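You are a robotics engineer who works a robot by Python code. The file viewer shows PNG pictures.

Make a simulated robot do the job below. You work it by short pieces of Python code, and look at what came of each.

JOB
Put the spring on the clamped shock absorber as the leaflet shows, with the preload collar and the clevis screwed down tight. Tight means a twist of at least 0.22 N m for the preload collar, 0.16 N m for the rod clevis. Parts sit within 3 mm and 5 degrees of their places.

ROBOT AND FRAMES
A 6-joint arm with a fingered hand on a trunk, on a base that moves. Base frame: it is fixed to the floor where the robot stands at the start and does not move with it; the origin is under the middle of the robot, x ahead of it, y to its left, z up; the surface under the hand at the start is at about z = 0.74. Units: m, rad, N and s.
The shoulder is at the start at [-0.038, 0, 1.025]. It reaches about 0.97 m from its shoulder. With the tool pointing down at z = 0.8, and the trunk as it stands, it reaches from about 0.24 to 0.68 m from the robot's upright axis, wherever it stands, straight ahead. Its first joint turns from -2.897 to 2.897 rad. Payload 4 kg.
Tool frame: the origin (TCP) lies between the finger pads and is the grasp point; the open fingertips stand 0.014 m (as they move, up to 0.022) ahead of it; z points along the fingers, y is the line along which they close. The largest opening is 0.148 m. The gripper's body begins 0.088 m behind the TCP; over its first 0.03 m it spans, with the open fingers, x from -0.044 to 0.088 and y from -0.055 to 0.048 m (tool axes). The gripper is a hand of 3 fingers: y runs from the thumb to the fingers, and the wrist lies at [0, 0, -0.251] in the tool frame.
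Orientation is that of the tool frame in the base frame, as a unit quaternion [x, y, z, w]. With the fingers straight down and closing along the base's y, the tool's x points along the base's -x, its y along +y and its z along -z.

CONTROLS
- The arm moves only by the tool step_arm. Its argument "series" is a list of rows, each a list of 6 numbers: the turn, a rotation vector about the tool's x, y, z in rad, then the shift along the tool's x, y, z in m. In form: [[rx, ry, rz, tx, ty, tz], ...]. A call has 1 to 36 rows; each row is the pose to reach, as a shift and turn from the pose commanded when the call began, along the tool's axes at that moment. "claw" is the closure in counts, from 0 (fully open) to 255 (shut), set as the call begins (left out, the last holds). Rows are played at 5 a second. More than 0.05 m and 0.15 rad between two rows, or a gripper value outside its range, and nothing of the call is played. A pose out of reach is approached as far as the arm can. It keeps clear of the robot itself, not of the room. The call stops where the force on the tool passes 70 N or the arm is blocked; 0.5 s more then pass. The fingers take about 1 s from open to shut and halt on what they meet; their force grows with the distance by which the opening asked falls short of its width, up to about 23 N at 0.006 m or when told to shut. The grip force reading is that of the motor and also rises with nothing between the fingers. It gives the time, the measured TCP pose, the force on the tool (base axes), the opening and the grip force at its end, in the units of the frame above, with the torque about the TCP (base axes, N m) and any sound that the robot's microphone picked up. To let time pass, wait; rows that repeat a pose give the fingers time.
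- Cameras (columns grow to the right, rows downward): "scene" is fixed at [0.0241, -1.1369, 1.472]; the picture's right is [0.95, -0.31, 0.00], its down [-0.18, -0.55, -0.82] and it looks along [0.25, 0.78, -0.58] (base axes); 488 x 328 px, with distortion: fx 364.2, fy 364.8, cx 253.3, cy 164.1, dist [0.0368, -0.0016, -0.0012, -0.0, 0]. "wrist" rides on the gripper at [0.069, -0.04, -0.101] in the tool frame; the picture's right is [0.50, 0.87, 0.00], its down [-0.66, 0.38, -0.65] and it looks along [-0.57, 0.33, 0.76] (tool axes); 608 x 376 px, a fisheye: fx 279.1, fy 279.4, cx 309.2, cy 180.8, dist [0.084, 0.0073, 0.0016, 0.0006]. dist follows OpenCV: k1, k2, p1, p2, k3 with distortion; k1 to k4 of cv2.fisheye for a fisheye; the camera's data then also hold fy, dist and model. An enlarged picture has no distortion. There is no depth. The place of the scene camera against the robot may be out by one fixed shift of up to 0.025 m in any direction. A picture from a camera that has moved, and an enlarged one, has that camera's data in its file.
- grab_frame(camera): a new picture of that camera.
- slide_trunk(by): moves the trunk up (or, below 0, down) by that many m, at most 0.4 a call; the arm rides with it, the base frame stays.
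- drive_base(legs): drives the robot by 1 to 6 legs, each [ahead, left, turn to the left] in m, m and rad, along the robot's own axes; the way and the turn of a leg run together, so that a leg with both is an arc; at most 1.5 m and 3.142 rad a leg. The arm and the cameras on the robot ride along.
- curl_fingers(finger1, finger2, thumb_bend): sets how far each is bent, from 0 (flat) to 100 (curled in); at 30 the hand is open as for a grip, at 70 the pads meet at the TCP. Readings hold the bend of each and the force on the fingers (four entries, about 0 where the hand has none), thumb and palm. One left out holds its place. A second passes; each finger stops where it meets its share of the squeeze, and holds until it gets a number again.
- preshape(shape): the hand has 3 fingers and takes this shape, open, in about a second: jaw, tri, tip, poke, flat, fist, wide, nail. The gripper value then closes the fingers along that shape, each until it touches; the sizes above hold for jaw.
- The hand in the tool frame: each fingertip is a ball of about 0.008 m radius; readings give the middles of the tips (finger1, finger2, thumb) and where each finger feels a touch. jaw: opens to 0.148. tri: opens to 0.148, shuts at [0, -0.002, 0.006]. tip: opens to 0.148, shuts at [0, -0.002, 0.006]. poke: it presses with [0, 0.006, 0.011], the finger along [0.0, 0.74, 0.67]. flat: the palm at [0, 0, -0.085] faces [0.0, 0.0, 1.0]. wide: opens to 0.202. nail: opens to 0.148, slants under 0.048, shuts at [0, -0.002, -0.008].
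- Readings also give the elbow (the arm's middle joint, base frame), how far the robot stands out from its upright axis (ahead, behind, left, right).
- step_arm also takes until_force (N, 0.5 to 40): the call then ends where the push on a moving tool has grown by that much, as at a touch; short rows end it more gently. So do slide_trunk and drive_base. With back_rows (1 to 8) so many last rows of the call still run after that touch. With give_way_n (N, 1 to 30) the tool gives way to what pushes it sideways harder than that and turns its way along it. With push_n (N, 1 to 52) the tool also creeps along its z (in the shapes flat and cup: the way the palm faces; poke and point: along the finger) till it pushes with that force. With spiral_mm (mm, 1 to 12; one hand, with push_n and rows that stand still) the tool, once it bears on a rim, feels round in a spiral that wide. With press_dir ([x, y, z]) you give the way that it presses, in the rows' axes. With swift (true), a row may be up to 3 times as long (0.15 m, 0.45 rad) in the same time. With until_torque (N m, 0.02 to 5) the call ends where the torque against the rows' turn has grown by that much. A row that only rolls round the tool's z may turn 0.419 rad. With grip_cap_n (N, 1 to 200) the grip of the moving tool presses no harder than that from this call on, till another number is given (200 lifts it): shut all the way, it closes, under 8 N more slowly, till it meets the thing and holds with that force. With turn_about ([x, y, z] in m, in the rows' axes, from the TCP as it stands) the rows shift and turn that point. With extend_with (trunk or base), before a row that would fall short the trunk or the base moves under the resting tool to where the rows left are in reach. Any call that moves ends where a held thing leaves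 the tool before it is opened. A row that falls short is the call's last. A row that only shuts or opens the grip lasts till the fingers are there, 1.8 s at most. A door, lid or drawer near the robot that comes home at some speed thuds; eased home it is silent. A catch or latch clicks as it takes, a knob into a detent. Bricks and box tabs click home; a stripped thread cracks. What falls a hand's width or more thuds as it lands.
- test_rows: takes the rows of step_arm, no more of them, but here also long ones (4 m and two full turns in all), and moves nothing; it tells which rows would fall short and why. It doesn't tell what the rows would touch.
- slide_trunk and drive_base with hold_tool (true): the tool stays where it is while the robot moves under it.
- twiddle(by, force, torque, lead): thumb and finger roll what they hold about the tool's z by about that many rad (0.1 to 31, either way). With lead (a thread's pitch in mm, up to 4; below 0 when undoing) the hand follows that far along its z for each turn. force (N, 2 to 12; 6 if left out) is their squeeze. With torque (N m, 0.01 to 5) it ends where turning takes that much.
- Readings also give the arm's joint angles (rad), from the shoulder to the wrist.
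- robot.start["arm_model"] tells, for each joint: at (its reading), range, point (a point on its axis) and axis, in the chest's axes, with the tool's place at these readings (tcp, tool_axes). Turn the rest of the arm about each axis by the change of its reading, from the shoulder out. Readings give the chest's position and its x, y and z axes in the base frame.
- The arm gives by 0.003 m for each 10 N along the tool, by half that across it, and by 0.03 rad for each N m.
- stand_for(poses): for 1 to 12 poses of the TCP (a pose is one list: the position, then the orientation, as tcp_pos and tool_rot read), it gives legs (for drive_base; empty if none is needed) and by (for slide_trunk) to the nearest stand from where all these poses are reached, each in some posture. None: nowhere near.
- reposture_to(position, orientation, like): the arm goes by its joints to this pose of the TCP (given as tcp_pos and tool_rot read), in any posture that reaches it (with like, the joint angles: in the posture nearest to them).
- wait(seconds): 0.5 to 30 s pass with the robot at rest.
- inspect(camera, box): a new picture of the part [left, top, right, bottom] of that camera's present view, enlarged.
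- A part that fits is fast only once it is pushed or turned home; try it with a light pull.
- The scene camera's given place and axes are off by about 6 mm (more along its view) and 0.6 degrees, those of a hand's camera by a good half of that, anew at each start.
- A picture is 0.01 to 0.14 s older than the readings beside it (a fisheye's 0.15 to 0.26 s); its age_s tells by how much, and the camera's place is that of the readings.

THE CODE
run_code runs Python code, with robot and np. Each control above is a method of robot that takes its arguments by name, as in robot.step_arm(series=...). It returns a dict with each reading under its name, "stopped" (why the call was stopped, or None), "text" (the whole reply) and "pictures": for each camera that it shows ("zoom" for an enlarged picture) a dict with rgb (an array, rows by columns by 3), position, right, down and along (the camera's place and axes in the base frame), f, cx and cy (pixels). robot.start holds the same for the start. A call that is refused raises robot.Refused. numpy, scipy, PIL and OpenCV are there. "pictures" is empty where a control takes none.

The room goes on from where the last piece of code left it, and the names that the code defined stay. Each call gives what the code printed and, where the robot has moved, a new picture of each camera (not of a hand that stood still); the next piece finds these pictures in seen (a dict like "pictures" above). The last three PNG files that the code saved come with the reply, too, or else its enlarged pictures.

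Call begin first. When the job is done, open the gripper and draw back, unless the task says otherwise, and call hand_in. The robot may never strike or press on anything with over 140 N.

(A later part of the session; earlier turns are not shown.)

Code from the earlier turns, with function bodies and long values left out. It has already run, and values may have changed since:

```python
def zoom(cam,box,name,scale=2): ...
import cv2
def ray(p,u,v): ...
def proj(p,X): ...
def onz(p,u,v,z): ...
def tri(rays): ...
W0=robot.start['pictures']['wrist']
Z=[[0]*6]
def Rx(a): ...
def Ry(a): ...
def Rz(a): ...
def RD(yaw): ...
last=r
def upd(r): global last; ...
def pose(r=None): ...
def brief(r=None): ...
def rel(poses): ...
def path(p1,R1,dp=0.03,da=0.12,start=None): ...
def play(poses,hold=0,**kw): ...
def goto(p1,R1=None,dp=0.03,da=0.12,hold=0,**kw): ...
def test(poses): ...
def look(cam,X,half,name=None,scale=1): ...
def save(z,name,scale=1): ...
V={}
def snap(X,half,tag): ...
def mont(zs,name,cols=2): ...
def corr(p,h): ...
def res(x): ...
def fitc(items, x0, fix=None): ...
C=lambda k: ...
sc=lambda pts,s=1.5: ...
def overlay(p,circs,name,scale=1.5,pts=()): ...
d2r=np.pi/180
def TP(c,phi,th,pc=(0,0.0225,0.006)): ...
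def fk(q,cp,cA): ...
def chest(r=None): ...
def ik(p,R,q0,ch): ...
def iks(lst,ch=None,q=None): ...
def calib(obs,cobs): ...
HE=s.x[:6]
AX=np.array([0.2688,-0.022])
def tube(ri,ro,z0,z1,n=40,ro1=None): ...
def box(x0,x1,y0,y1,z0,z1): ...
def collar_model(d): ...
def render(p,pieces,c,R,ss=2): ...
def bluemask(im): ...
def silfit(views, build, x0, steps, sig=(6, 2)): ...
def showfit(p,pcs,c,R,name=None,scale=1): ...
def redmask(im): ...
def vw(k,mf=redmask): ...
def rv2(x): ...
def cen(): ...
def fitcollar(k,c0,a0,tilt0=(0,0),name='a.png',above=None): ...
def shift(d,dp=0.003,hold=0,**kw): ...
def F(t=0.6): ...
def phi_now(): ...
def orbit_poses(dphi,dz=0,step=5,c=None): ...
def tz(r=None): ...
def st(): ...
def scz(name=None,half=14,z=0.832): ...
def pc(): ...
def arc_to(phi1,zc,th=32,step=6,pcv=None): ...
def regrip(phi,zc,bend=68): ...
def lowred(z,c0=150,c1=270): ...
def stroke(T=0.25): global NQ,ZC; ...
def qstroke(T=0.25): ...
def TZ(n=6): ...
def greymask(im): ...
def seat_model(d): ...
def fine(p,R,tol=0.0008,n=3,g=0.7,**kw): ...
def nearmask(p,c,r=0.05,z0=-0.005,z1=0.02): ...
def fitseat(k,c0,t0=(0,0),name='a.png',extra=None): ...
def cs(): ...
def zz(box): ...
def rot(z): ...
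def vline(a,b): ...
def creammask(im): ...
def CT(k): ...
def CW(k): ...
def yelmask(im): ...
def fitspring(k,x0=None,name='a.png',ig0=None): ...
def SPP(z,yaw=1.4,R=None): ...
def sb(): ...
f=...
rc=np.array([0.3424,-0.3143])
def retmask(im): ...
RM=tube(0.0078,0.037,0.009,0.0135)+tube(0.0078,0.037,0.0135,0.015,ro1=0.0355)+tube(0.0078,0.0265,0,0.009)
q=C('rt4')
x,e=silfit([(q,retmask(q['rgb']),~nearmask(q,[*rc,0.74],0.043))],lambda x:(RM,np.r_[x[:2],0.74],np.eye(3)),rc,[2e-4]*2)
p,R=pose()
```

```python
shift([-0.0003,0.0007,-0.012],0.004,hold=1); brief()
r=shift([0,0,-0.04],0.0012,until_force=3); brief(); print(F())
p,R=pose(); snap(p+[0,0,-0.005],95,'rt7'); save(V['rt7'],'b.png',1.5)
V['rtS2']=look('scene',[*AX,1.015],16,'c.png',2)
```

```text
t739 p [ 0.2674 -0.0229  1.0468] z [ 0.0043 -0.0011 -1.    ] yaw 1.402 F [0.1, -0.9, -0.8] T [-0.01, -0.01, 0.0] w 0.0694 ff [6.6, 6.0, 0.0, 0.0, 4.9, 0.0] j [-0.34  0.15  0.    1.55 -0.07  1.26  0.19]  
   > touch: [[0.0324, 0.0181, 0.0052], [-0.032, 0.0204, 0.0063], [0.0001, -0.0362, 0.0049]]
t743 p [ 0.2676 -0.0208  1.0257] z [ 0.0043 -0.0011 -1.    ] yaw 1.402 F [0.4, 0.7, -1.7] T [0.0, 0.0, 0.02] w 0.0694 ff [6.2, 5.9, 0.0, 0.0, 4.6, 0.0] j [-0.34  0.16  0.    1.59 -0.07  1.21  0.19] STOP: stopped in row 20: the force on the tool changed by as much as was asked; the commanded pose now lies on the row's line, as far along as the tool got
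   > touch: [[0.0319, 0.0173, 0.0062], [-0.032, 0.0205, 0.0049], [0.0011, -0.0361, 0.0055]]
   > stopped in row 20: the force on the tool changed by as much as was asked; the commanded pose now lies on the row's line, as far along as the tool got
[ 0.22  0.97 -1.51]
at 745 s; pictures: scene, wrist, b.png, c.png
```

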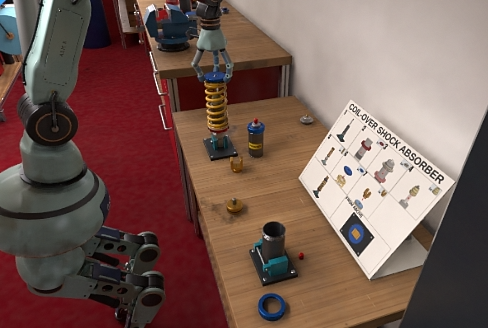

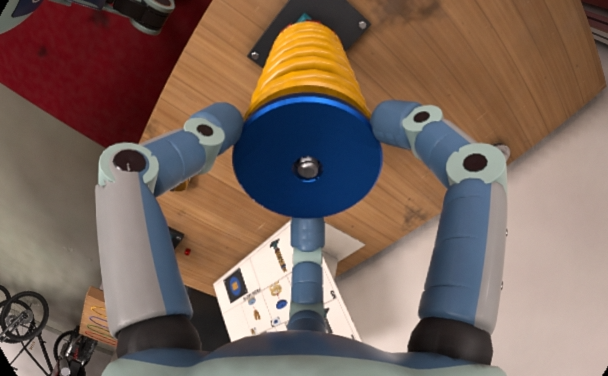

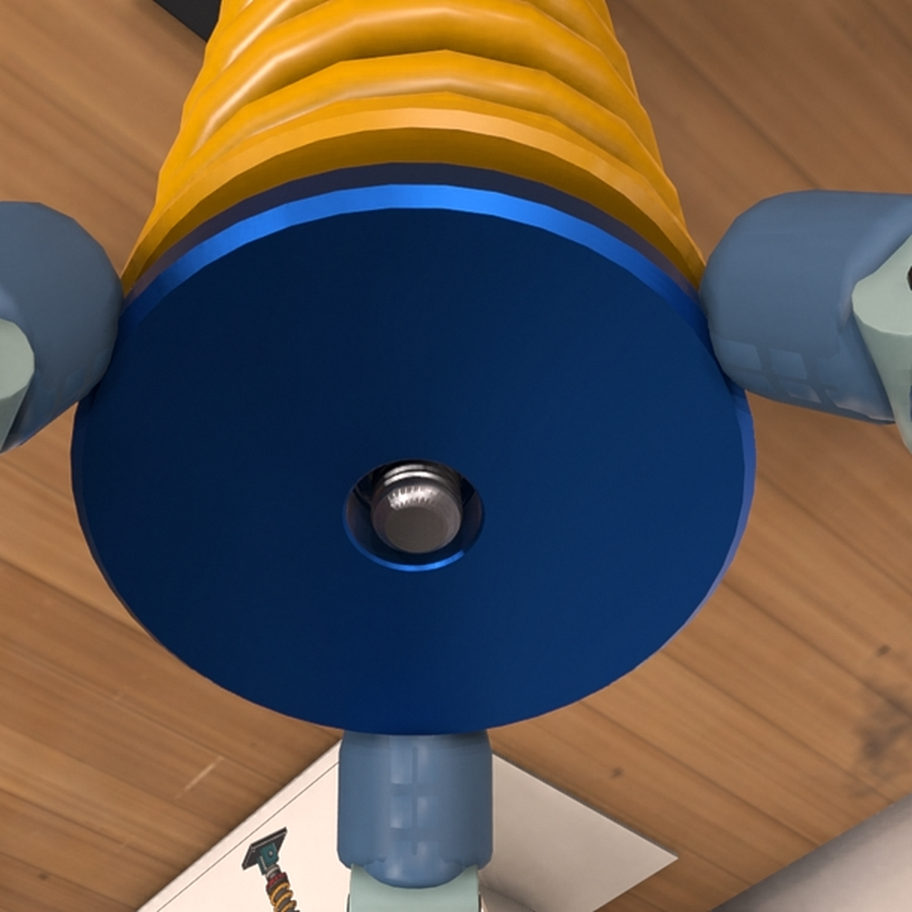

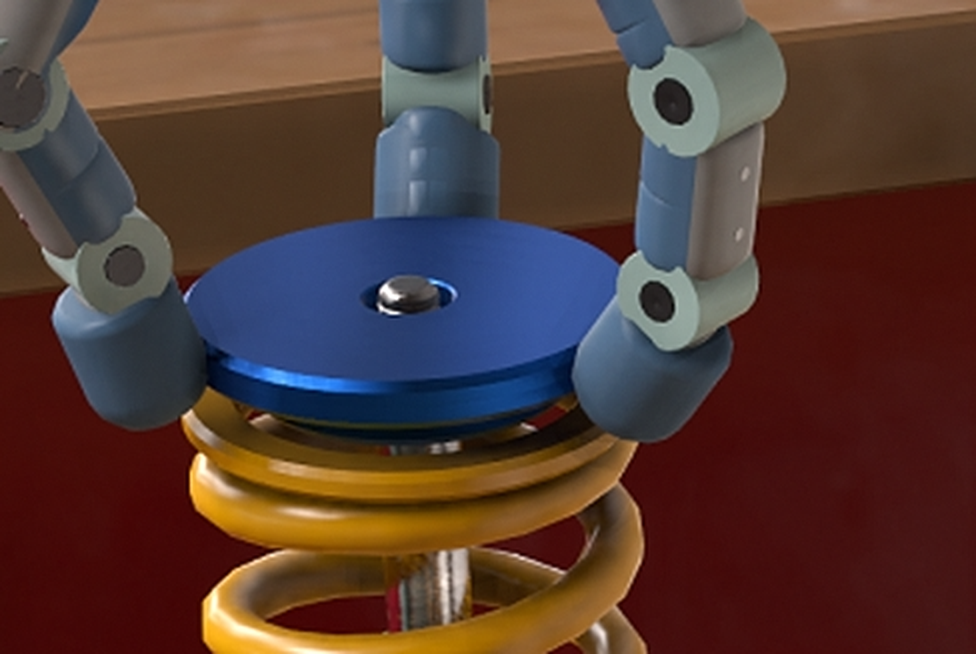

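```python
for i in range(12):
    shift([0,0,-0.0015]); f=F(); print(f,pose()[0],last['finger forces'])
    if f[2]>2.5: break
V['rtS2']=look('scene',[*AX,1.015],16,'c.png',2)
```

```text
[ 0.08  0.71 -1.08] [ 0.2674 -0.0217  1.0244] [6.1, 5.9, 0.0, 0.1, 4.9, 0.1]
[ 0.87  2.16 -0.46] [ 0.2676 -0.0223  1.023 ] [6.9, 4.7, 0.0, 0.0, 4.8, 0.0]
[0.41 1.5  0.7 ] [ 0.2688 -0.0212  1.0215] [6.7, 5.7, 0.0, 0.0, 5.5, 0.0]
[ 0.75  2.56 -0.5 ] [ 0.2683 -0.0227  1.0196] [7.2, 5.1, 0.0, 0.0, 4.5, 0.0]
[ 0.19  1.44 -0.79] [ 0.2685 -0.022   1.0186] [6.6, 5.1, 0.1, 0.0, 5.1, 0.0]
[0.81 2.64 1.1 ] [ 0.2685 -0.0223  1.018 ] [7.2, 5.7, 0.1, 0.2, 5.3, 0.0]
[1.97 0.39 3.88] [ 0.2671 -0.0216  1.0175] [6.7, 6.0, 0.0, 0.0, 4.9, 0.1]
at 752 s; pictures: scene, wrist, c.png
```

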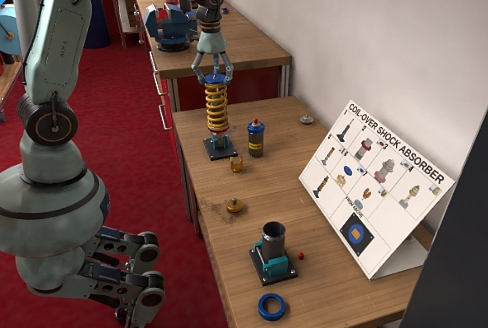

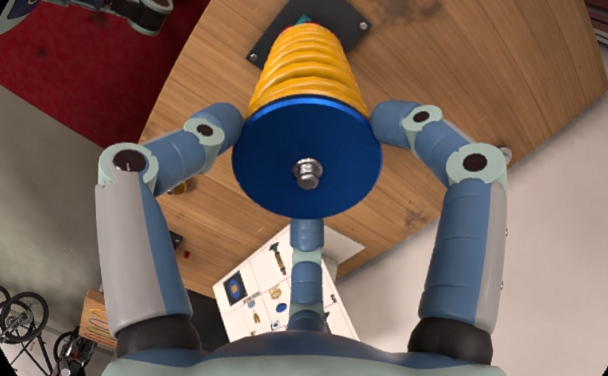

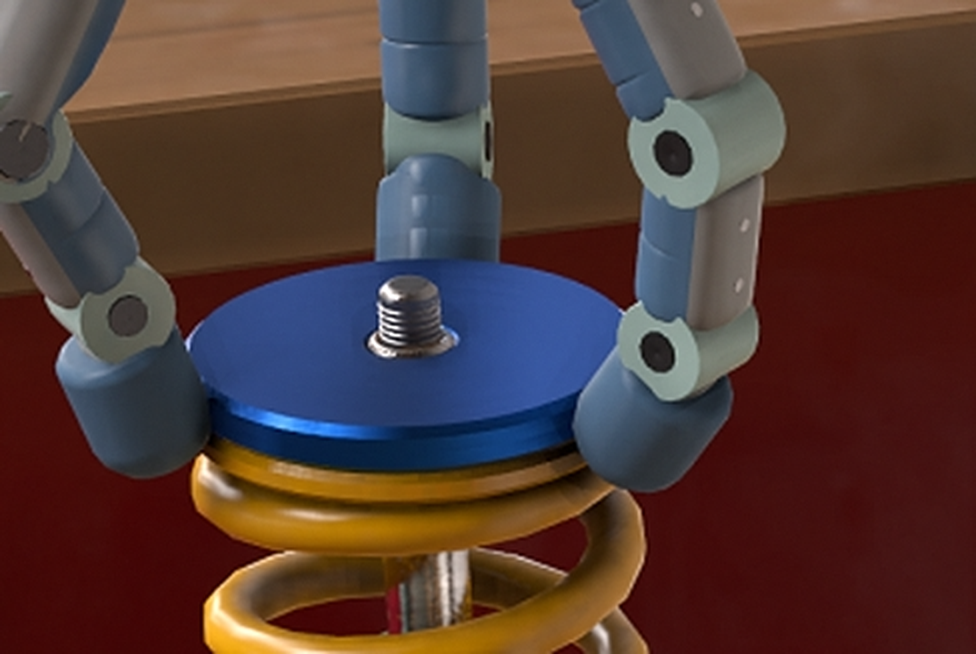

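```python
shift([0,0,0.0008])
upd(robot.step_arm(series=Z*5,claw=90)); brief()
goto([*AX,1.075],RD(1.4),dp=0.012); brief()
snap([*AX,1.01],70,'rt8'); save(V['rt8'],'b.png',1.5)
V['rtS3']=look('scene',[*AX,1.015],16,'c.png',2)
```

```text
t755 p [ 0.2672 -0.0223  1.0163] z [ 0.0072 -0.0008 -1.    ] yaw 1.402 F [0.22, 0.03, 0.56] T [-0.01, 0.0, -0.02] w 0.0939 ff [0.0, 0.0, 0.0, 0.0, 0.1, 0.1] j [-0.34  0.17  0.    1.6  -0.07  1.18  0.19]  
t756 p [ 0.2694 -0.0211  1.0755] z [-0.0028 -0.0002 -1.    ] yaw 1.404 F [-0.8, -0.6, -0.3] T [-0.02, 0.02, 0.0] w 0.0943 ff [0.0, 0.0, 0.0, 0.0, 0.2, 0.0] j [-0.35  0.15  0.    1.46 -0.06  1.35  0.18]
at 757 s; pictures: scene, wrist, b.png, c.png
```

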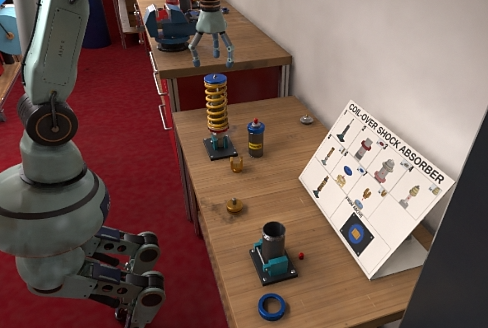

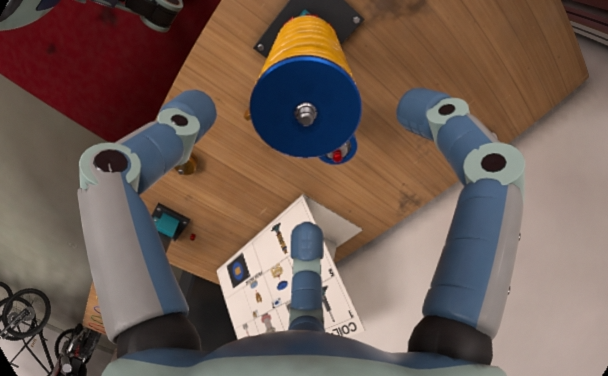

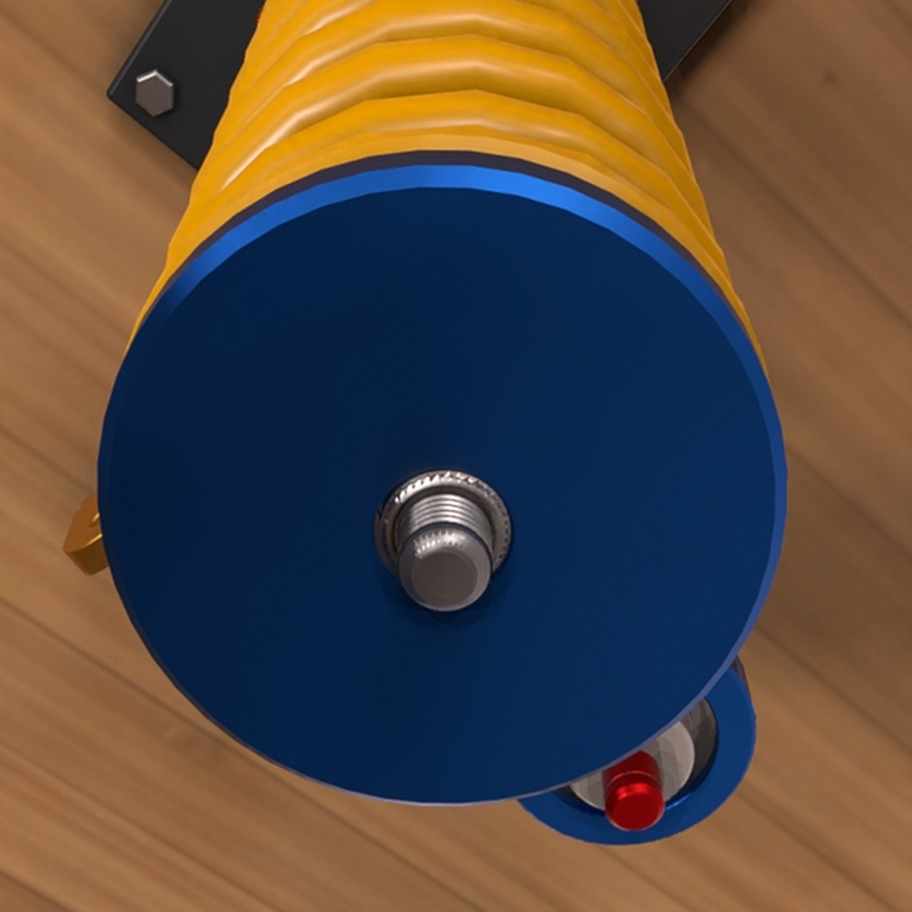

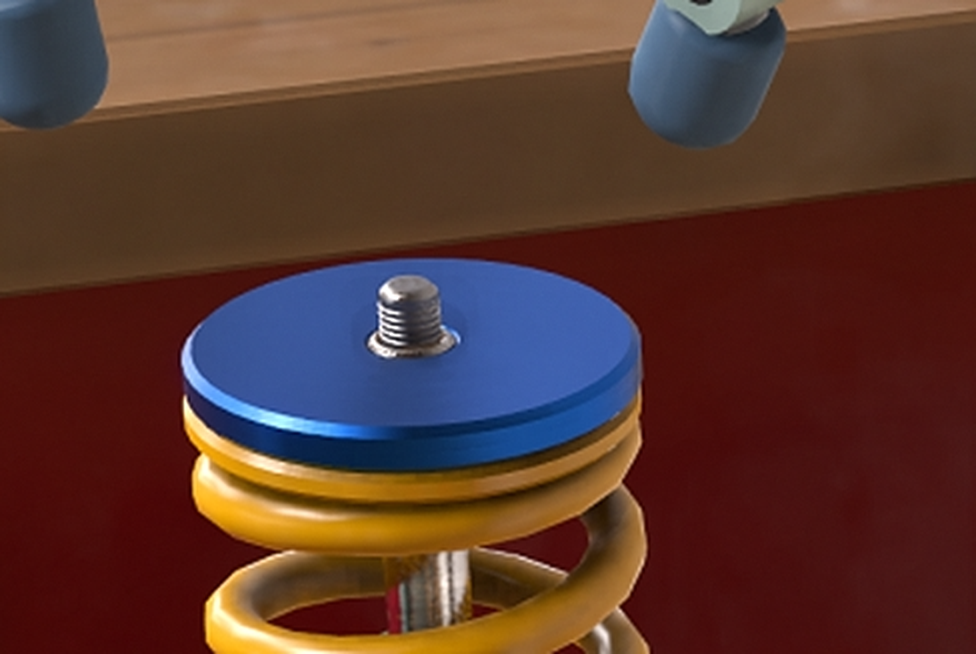

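```python
goto([0.27,-0.20,1.07],RD(0.0),dp=0.03,da=0.14)
goto([0.27,-0.22,0.88],RD(0.0),dp=0.025); brief()
snap([0.29,-0.17,0.765],50,'cl2')
goto([0.32,-0.24,0.88],RD(-0.5),dp=0.025); brief()
snap([0.29,-0.17,0.765],50,'cl3')
mont([V['cl2'],V['cl3'],V['cl1'],V['c11']],'a.png')
V['clS']=look('scene',[0.29,-0.17,0.765],12,'b.png',2)
```

```text
t761 p [ 0.2691 -0.2194  0.8831] z [ 0.002  0.006 -1.   ] yaw 0.006 F [-0.1, -0.9, -0.4] T [-0.01, 0.01, 0.04] w 0.0943 ff [0.0, 0.1, 0.1, 0.0, 0.0, 0.1] j [ 0.11  0.28  0.    1.85  0.04  0.82 -1.7 ]  
t763 p [ 0.3192 -0.2395  0.8789] z [-0.0034 -0.0029 -1.    ] yaw -0.504 F [0.3, -0.4, -0.6] T [0.01, 0.02, 0.03] w 0.0943 ff [0.0, 0.1, 0.1, 0.1, 0.0, 0.1] j [ 0.13  0.4   0.    1.65  0.03  0.91 -2.23]
at 764 s; pictures: scene, wrist, a.png, b.png
```

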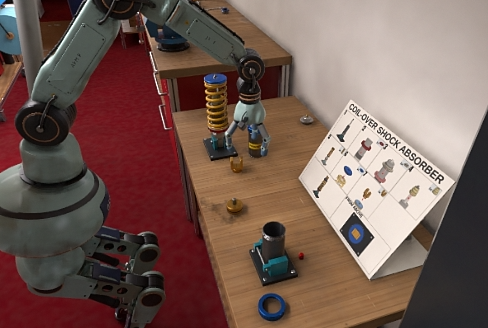

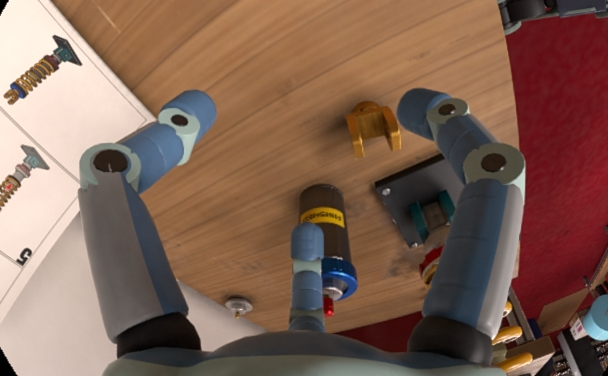

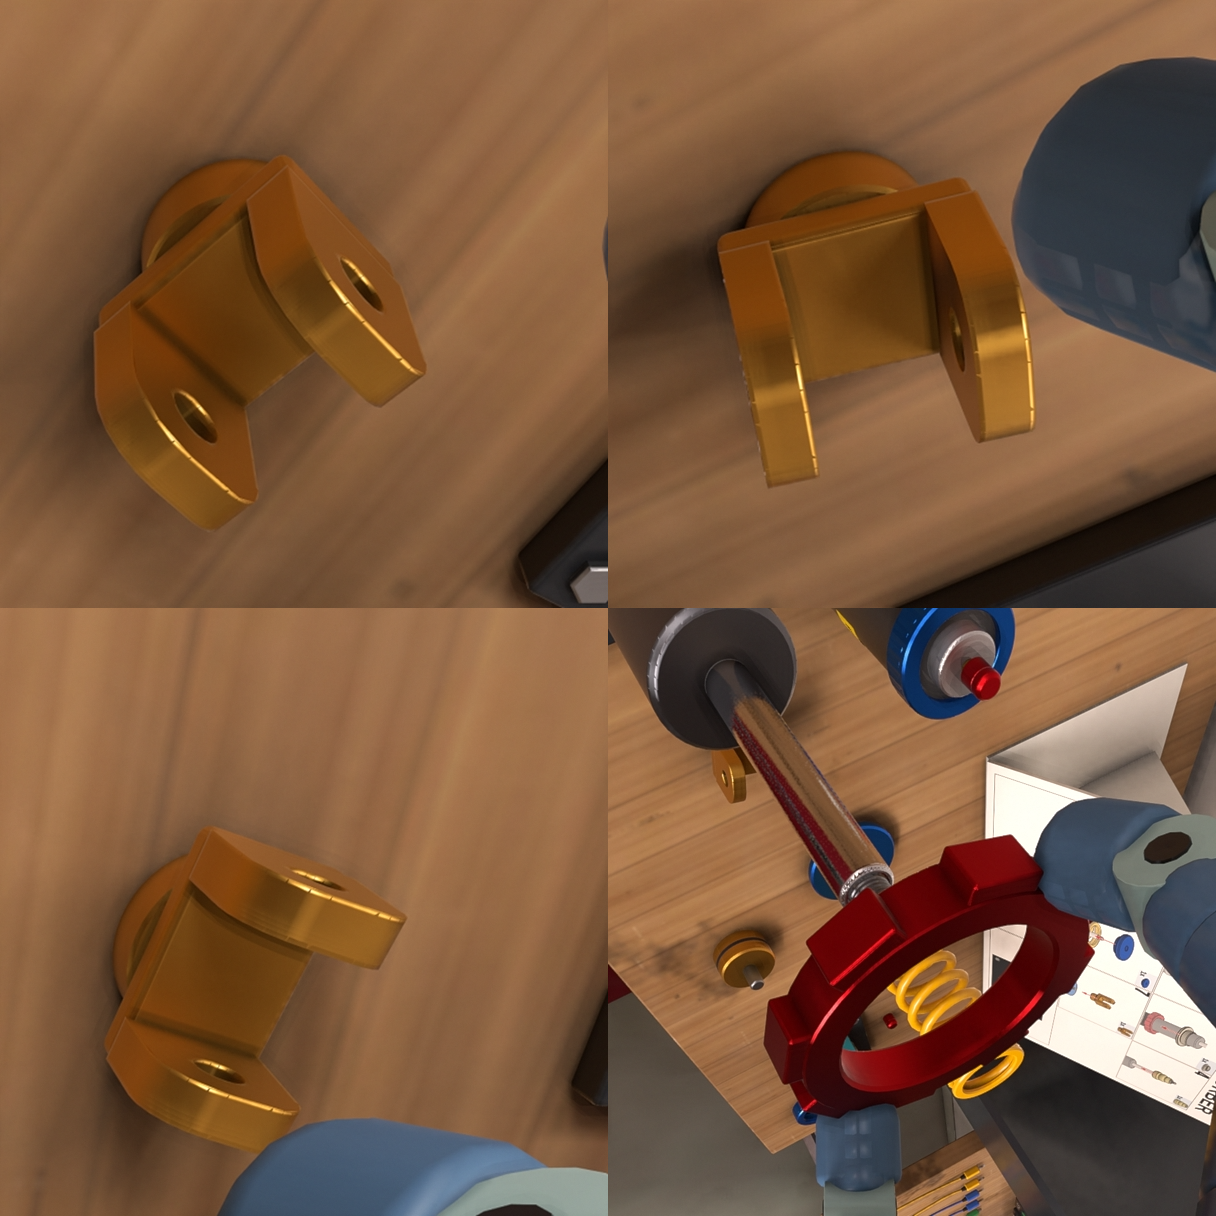

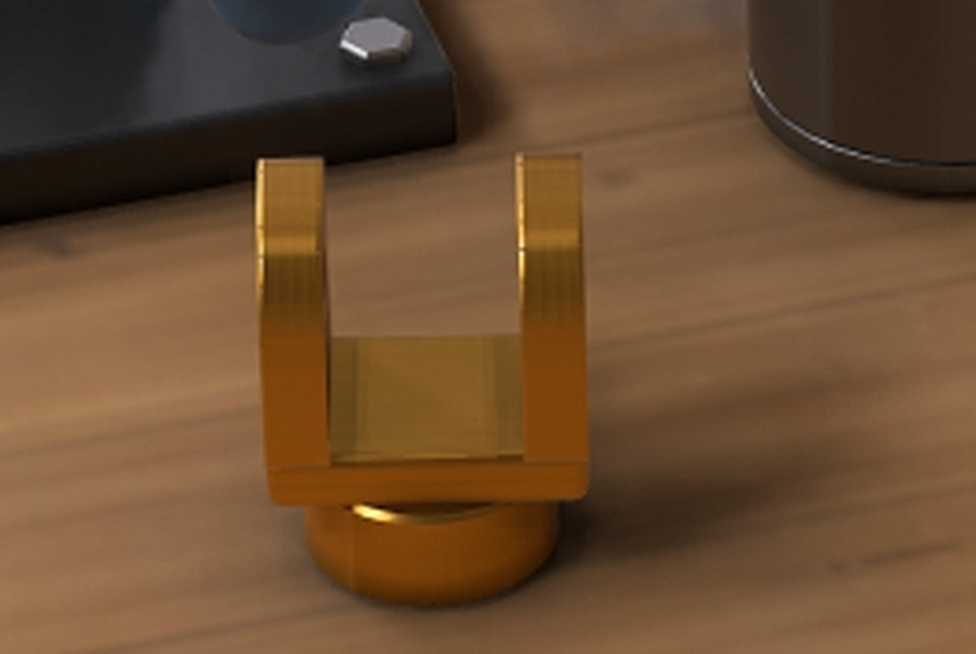

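```python
K=['cl2','cl3','cl1']
pts={'blockTopOuter+x':[(96,333),(112,251),(107,438)],'blockTopInner+x':[(130,302),(160,241),(125,411)],'blockTopInner-x':[(248,197),(318,203),(188,278)],'blockTopOuter-x':[(291,163),(367,192),(214,221)],
'holeOuter-x':[(362,283),None,(315,272)],'holeInner+x':[(195,416),None,(220,463)]}
for n,l in pts.items(): print(n,tri([ray(C(k),*uv) for k,uv in zip(K,l) if uv]))
def clev(d):
    L,W,t,h0,h1,H,rb=d
    pcs=tube(0,rb,0,h0)+[box(-L/2,L/2,-W/2,W/2,h0,h1)]
    rr=0.008
    prof=[(-W/2,h1),(W/2,h1)]+[(s*(W/2-rr+rr*np.cos(a)),H-rr+rr*np.sin(a)) for s in(1,-1) for a in np.linspace(0,np.pi/2,5)]
    for s in(1,-1): pcs.append(np.array([[x,y,z] for x in(s*L/2,s*(L/2-t)) for y,z in prof]))
    return pcs
def goldmask(im):
    im=im.astype(float); return ((im[...,2]<0.27*im[...,0])&(im[...,0]>40)|((im[...,1]>0.72*im[...,0])&(im[...,2]<0.55*im[...,0])&(im[...,0]>90))).astype(np.float32)
for k in K[:2]:
    v=vw(k,goldmask)
    x,e=silfit([v],lambda x:(clev([0.04,0.025,0.008,0.014,0.02,0.052,0.0155]),np.r_[x[:2],0.74],Rz(x[2])),[0.292,-0.172,-0.26],[2e-4,2e-4,.01],sig=(15,6,2)); print(x,np.degrees(x[2]),e)
x,e=silfit([vw(k,goldmask) for k in K],lambda x:(clev(x[3:]),np.r_[x[:2],0.74],Rz(x[2])),[*x,0.04,0.025,0.008,0.014,0.02,0.052,0.0155],[2e-4,2e-4,.01]+[2e-4]*7,sig=(6,2)); print(x,np.degrees(x[2]),e)
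mont([showfit(C(k),clev(x[3:]),np.r_[x[:2],0.74],Rz(x[2])) for k in K]+[dict(rgb=np.dstack([goldmask(V['cl2']['rgb'])*255]*3))],'a.png')
```

```text
blockTopOuter+x (array([ 0.3045, -0.1947,  0.7636]), [0.0009292335175309185, 0.0005959643626141101, 0.00142598242178787])
blockTopInner+x (array([ 0.298 , -0.1926,  0.7639]), [0.00016612059064260106, 6.20154360404354e-05, 0.00016709957446217423])
blockTopInner-x (array([ 0.2751, -0.1861,  0.764 ]), [0.0006462186087099331, 0.0003013666171821317, 0.0009271798876864851])
blockTopOuter-x (array([ 0.2677, -0.1829,  0.762 ]), [0.00012597963816180207, 0.00017570817893029683, 0.00015163805375277716])
holeOuter-x (array([ 0.2712, -0.1709,  0.7813]), [0.000255969145812126, 0.0002559691458121119])
holeInner+x (array([ 0.3013, -0.1796,  0.782 ]), [4.6389916933999045e-05, 4.6389916934037046e-05])
[ 0.2913 -0.1749 -0.2673] -15.313681830548656 1187.5908203125
[ 0.2901 -0.1747 -0.2449] -14.033966507323813 7026.8671875
[ 0.2903 -0.1761 -0.2716  0.0388  0.0272  0.0073  0.0182  0.0227  0.0537  0.0146] -15.56197013847906 10075.9375
at 764 s; pictures: a.png
```

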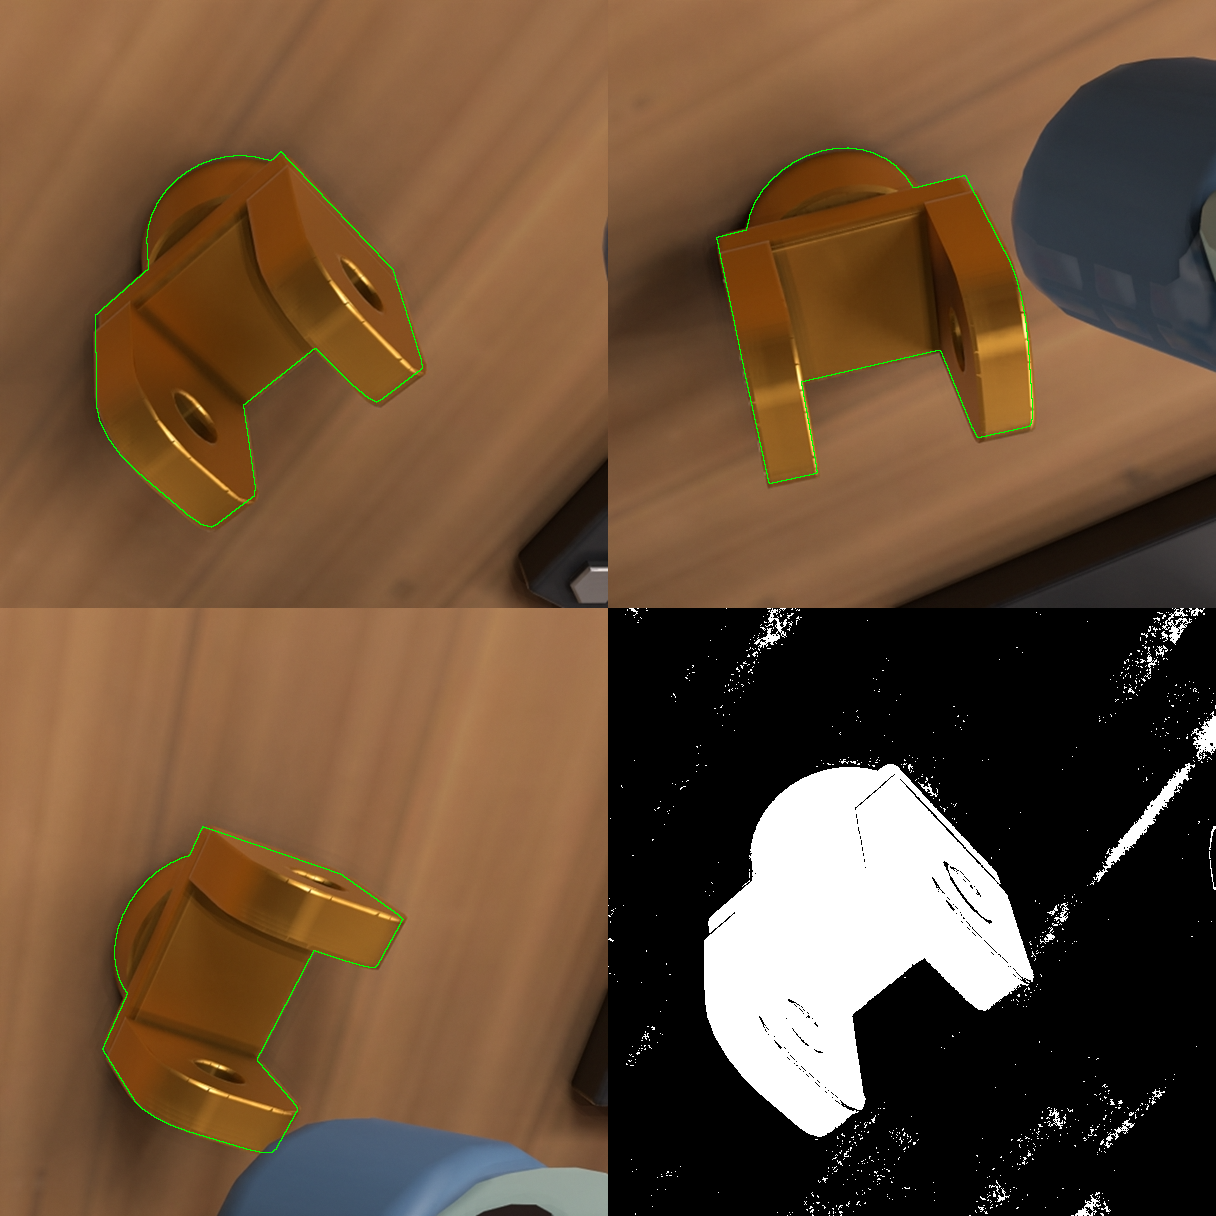

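```python
CLD=[0.0385,0.0267,0.0073,0.018,0.0228,0.054,0.0147]; CLM=clev(CLD); kc=np.array([0.2903,-0.176]); KY=-14.5*d2r
goto([0.29,-0.195,0.87],RD(KY),dp=0.02,claw=135)
goto([*kc,0.82],RD(KY),dp=0.01,until_force=3,hold=1); fine([*kc,0.82],RD(KY)); brief()
snap([*kc,0.765],70,'cl4')
def goldmask(im):
    im=im.astype(float); m=((im[...,2]<0.27*im[...,0])&(im[...,0]>40)|((im[...,1]>0.76*im[...,0])&(im[...,2]<0.5*im[...,0])&(im[...,0]>90))).astype(np.uint8)
    return cv2.morphologyEx(m,cv2.MORPH_CLOSE,np.ones((3,3))).astype(np.float32)
v=vw('cl4',goldmask); v=(v[0],v[1],v[2]|~nearmask(v[0],[*kc,0.74],0.028,-0.005,0.06))
x,e=silfit([v],lambda x:(CLM,np.r_[x[:2],0.74],Rz(x[2])),[*kc,-0.27],[2e-4,2e-4,.01],sig=(8,2)); print(x,np.degrees(x[2]),e)
showfit(v[0],CLM,np.r_[x[:2],0.74],Rz(x[2]),'a.png')
assert np.linalg.norm(x[:2]-kc)<0.003
kc=(kc+x[:2])/2
goto([*kc,0.765],RD(KY),dp=0.005,until_force=2,hold=1); fine([*kc,0.762],RD(KY))
upd(robot.step_arm(series=Z*3,claw=165))
r=goto([*kc,0.752],RD(KY),dp=0.0015,until_force=1.5); brief()
shift([0,0,0.0008]); brief()
z=look('scene',[*kc,0.77],16,'b.png',2)
```

```text
t768 p [ 0.2899 -0.1758  0.8202] z [ 0.002   0.0002 -1.    ] yaw -0.247 F [0.6, 0.8, 0.1] T [-0.02, -0.01, 0.01] w 0.0692 ff [0.1, 0.0, 0.0, 0.0, 0.0, 0.0] j [ 0.01  0.42  0.    1.82  0.    0.71 -1.83]  
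[ 0.2898 -0.176  -0.2739] -15.696067325799733 669.6842041015625
t776 p [ 0.2901 -0.1755  0.7544] z [ 0.002   0.0003 -1.    ] yaw -0.255 F [0.1, 0.1, 0.8] T [0.01, 0.01, 0.0] w 0.052 ff [0.6, 0.0, 0.1, 0.1, 0.1, 0.0] j [ 0.01  0.55  0.    1.83  0.    0.58 -1.84] STOP: stopped in row 7: the force on the tool changed by as much as was asked; the commanded pose now lies on the row's line, as far along as the tool got
   > touch: [[0.029, 0.0169, 0.014], -, -]
   > stopped in row 7: the force on the tool changed by as much as was asked; the commanded pose now lies on the row's line, as far along as the tool got
t777 p [ 0.2906 -0.1766  0.7559] z [ 0.002   0.0003 -1.    ] yaw -0.255 F [-0.2, -0.1, 0.0] T [0.0, 0.03, 0.02] w 0.052 ff [0.0, 0.0, 0.0, 0.1, 0.1, 0.0] j [ 0.01  0.55  0.    1.83  0.    0.58 -1.84]
at 777 s; pictures: scene, wrist, a.png, b.png
```

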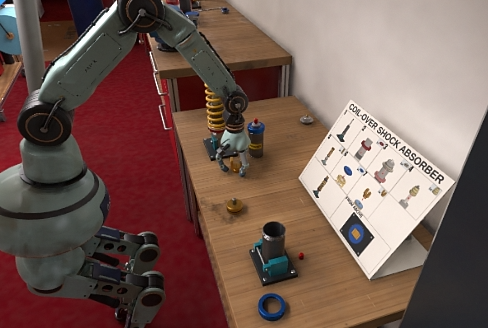

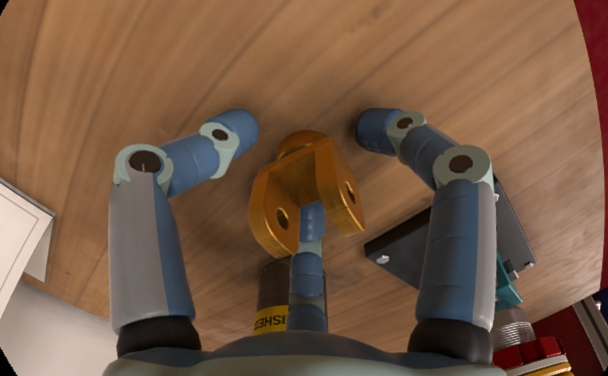

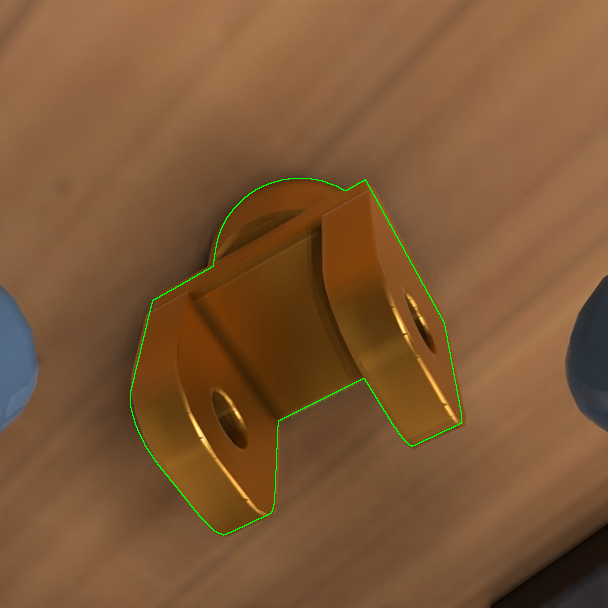

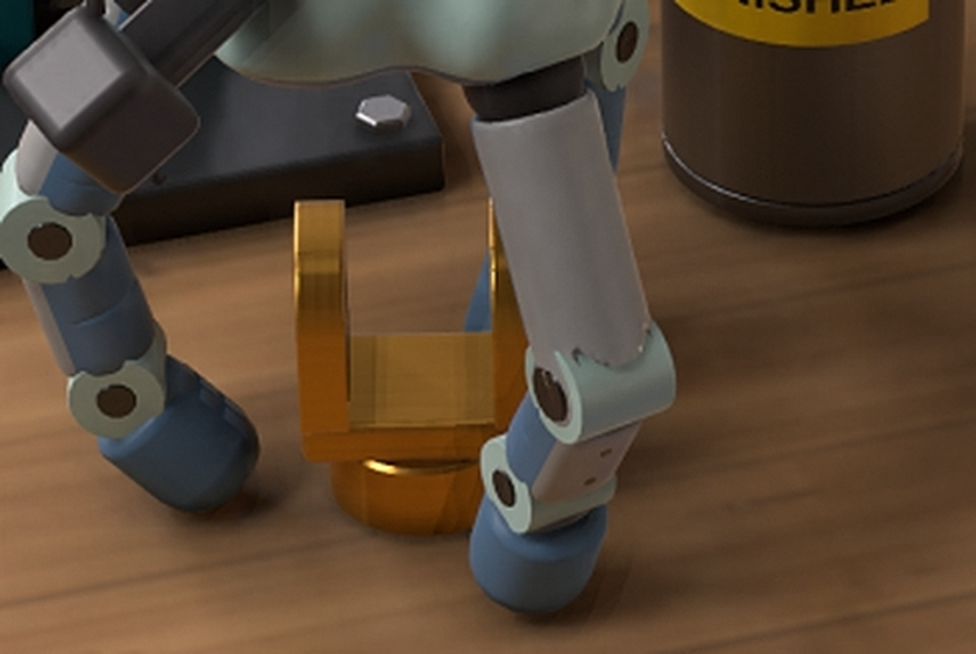

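```python
upd(robot.step_arm(series=Z*6,claw=255,grip_cap_n=7)); brief(); print(last['fingertips'],last['grasp_force'])
upd(robot.step_arm(series=Z*3,claw=255,grip_cap_n=11)); brief(); print(last['fingertips'],last['grasp_force'])
shift([0,0,0.025],0.005,hold=2); brief()
FL=np.diag([1.,-1,-1])
def fitclev(k,x0,name='a.png',mf=None):
    q=CT(k); m=(mf or goldmask)(q['rgb'])
    bld=lambda x:(CLM,x[:3],rv2(x[3:5])@Rz(x[5])@FL)
    near=cv2.dilate((render(q,*bld(np.array(x0)))>0).astype(np.uint8),np.ones((41,41)))>0
    x,e=silfit([(q,m,bluemask(q['rgb'])|~near)],bld,x0,[2e-4]*3+[.008]*3,sig=(8,4,2))
    showfit(q,*bld(x),name,1.5); print('clevis base in tool',x[:3],'tilt',np.degrees(x[3:5]),'rot',np.degrees(x[5]),round(e)); return x
p,R=pose(); snap(p+[0,0,0.01],75,'cl5')
xk=fitclev('cl5',[0,0,0.016,0,0,30*d2r])
z=look('scene',[*kc,0.79],16,'b.png',2)
```

```text
t779 p [ 0.2906 -0.1766  0.7556] z [ 0.002   0.0003 -1.    ] yaw -0.255 F [0.09, 0.16, -0.04] T [-0.01, -0.02, 0.0] w 0.03 ff [4.7, 5.7, 0.0, 0.1, 5.6, 0.0] j [ 0.01  0.55  0.    1.83  0.    0.58 -1.84]  
   > touch: [[0.0123, 0.0089, 0.004], [-0.016, 0.0087, 0.004], [-0.0011, -0.0143, 0.0046]]
[[0.0183, 0.0104, 0.0052], [-0.0194, 0.012, 0.0049], [0.0007, -0.0211, 0.0047]] 7.1
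t780 p [ 0.2906 -0.1766  0.7556] z [ 0.002   0.0003 -1.    ] yaw -0.255 F [0.08, -0.54, 0.01] T [0.01, 0.01, 0.01] w 0.0295 ff [7.4, 9.4, 0.0, 0.2, 9.4, 0.0] j [ 0.01  0.55  0.    1.83  0.    0.58 -1.84]  
   > touch: [[0.0132, 0.0082, 0.0048], [-0.0159, 0.0084, 0.004], [-0.0002, -0.0152, 0.0052]]
[[0.0183, 0.0104, 0.0052], [-0.0203, 0.0112, 0.0054], [0.0001, -0.0209, 0.005]] 11.0
t782 p [ 0.2905 -0.1772  0.7798] z [ 0.002   0.0003 -1.    ] yaw -0.255 F [-0.15, -0.1, -0.83] T [-0.02, 0.02, 0.01] w 0.0295 ff [7.2, 9.6, 0.0, 0.1, 9.6, 0.0] j [ 0.01  0.5   0.    1.83  0.    0.62 -1.84]  
   > touch: [[0.0126, 0.0078, 0.0041], [-0.0159, 0.009, 0.0041], [0.0006, -0.0147, 0.0057]]
clevis base in tool [-0.0015  0.0012  0.016 ] tilt [-4.7604  1.6459] rot 32.72922306720917 1542
at 782 s; pictures: scene, wrist, a.png, b.png
```

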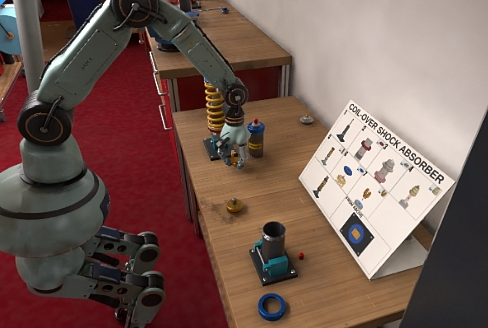

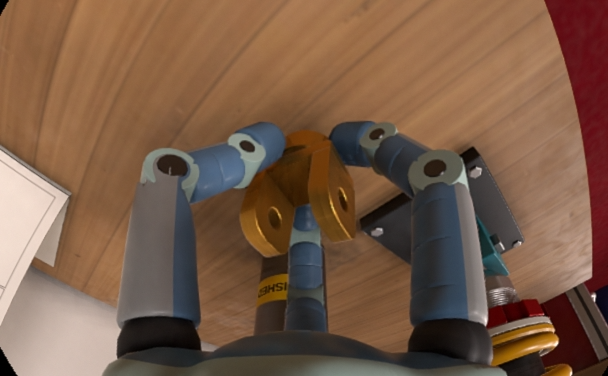

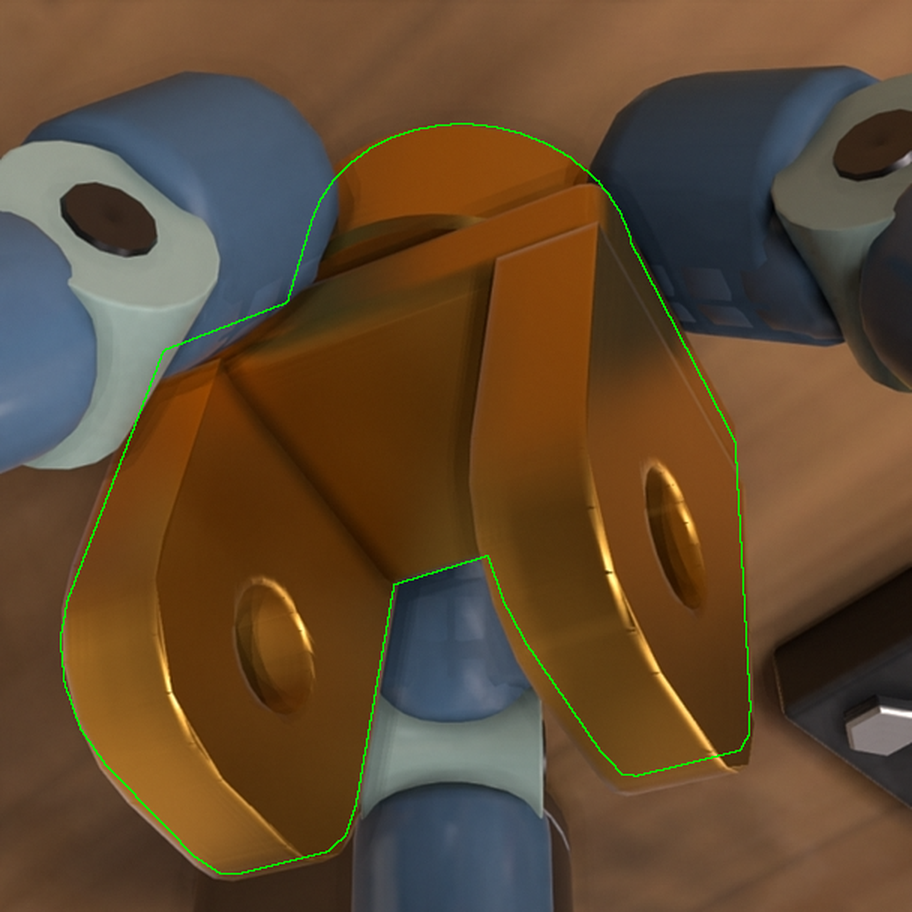

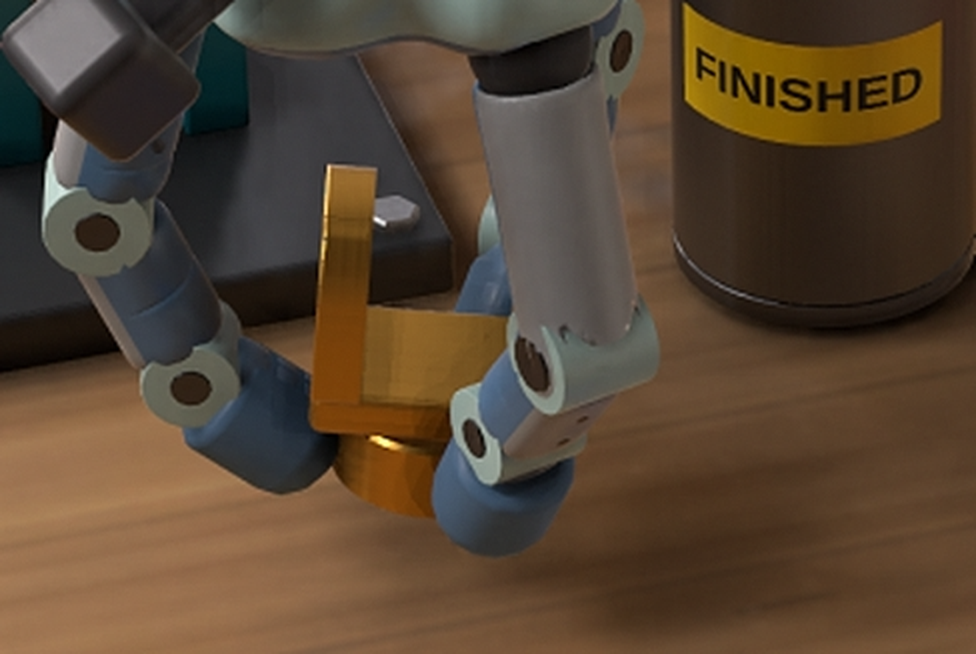

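```python
goto([0.285,-0.19,0.95],RD(KY),dp=0.02)
goto([0.28,-0.17,1.08],RD(0.3),dp=0.02)
goto([*AX,1.065],RD(0.3),dp=0.015,hold=1); brief()
SV=[]
def ssnap(zc=1.05,half=16):
    r=upd(robot.wait(seconds=0.5)); z=dict(look('scene',[*AX,zc],half)); z['tcp']=pose(r); return z
for yaw in (0.3,1.22,2.2,3.3):
    goto([*AX,1.065],RD(yaw),da=0.12,hold=1); SV.append(ssnap(1.058,18))
mont(SV,'a.png',2)
```

```text
t789 p [ 0.2678 -0.0199  1.0656] z [ 0.0009  0.0059 -1.    ] yaw 0.301 F [0.0, 0.3, -1.2] T [-0.02, 0.03, 0.0] w 0.029 ff [7.1, 10.5, 0.0, 0.1, 10.2, 0.1] j [-0.35  0.15  0.    1.5  -0.06  1.31 -0.92]  
   > touch: [[0.0149, 0.0084, 0.0037], [-0.0152, 0.0088, 0.0038], [0.0007, -0.0145, 0.0034]]
at 798 s; pictures: scene, wrist, a.png
```

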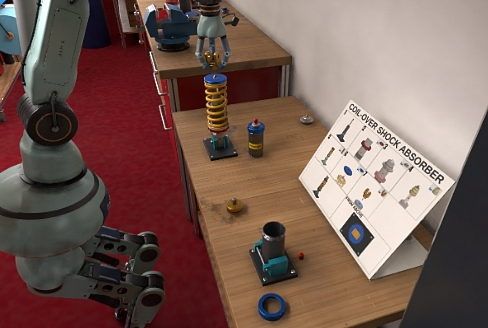

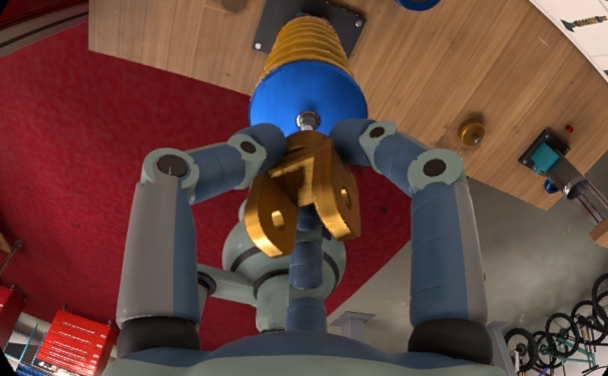

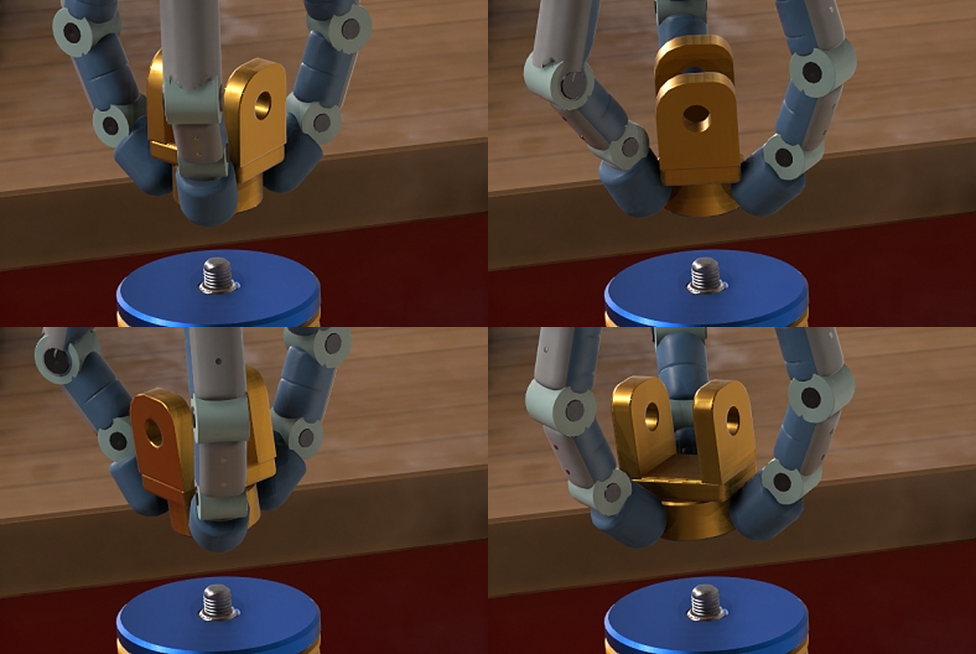

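```python
goto([*AX,1.065],RD(2.75),da=0.12,hold=1); SV.append(ssnap(1.058,18))
goto([*AX,1.065],RD(1.7),da=0.12,hold=1); SV.append(ssnap(1.058,18))
goto([*AX,1.065],RD(0.75),da=0.12,hold=1); SV.append(ssnap(1.058,18))
goto([*AX,1.065],RD(-0.3),da=0.12,hold=1); SV.append(ssnap(1.058,18))
def gold2(im):
    im=cv2.GaussianBlur(im.astype(np.float32),(0,0),0.7); m=((im[...,2]<0.33*im[...,0])&(im[...,0]>45)&(im[...,1]>0.35*im[...,0])).astype(np.uint8)
    return cv2.morphologyEx(m,cv2.MORPH_CLOSE,np.ones((3,3))).astype(np.float32)
def fing(im):
    im=cv2.GaussianBlur(im.astype(np.float32),(0,0),0.7); return cv2.dilate(((im[...,2]>0.78*im[...,0])).astype(np.uint8),np.ones((5,5)))>0
def intool(z):
    p,R=z['tcp']; q=dict(z); q['position']=R.T@(z['position']-p)
    for n in('right','down','along'): q[n]=R.T@z[n]
    return q
bld=lambda x:(CLM,x[:3],rv2(x[3:5])@Rz(x[5])@FL)
# scene camera shift from the rod tip seen at (217.5,262)
print(proj(SV[0],np.r_[AX,1.0245]))
sh=np.array([217.5,262])-proj(SV[0],np.r_[AX,1.0245])[0]
vs=[]
for z in SV:
    q=intool(z); q['cx']+=sh[0]; q['cy']+=sh[1]
    near=cv2.dilate((render(q,*bld(xk))>0).astype(np.uint8),np.ones((21,21)))>0
    vs.append((q,gold2(z['rgb']),fing(z['rgb'])|~near))
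x,e=silfit(vs,bld,xk,[2e-4]*3+[.008]*3,sig=(4,2,1.5)); print(x[:3],np.degrees(x[3:]),e)
mont([showfit(v[0],*bld(x)) for v in vs],'a.png',2)
xk2=x
```

```text
[[253.3241 258.5601]]
[ 0.0004 -0.001   0.0195] [ 0.223  4.859 32.871] 3716.8896484375
at 808 s; pictures: scene, wrist, a.png
```

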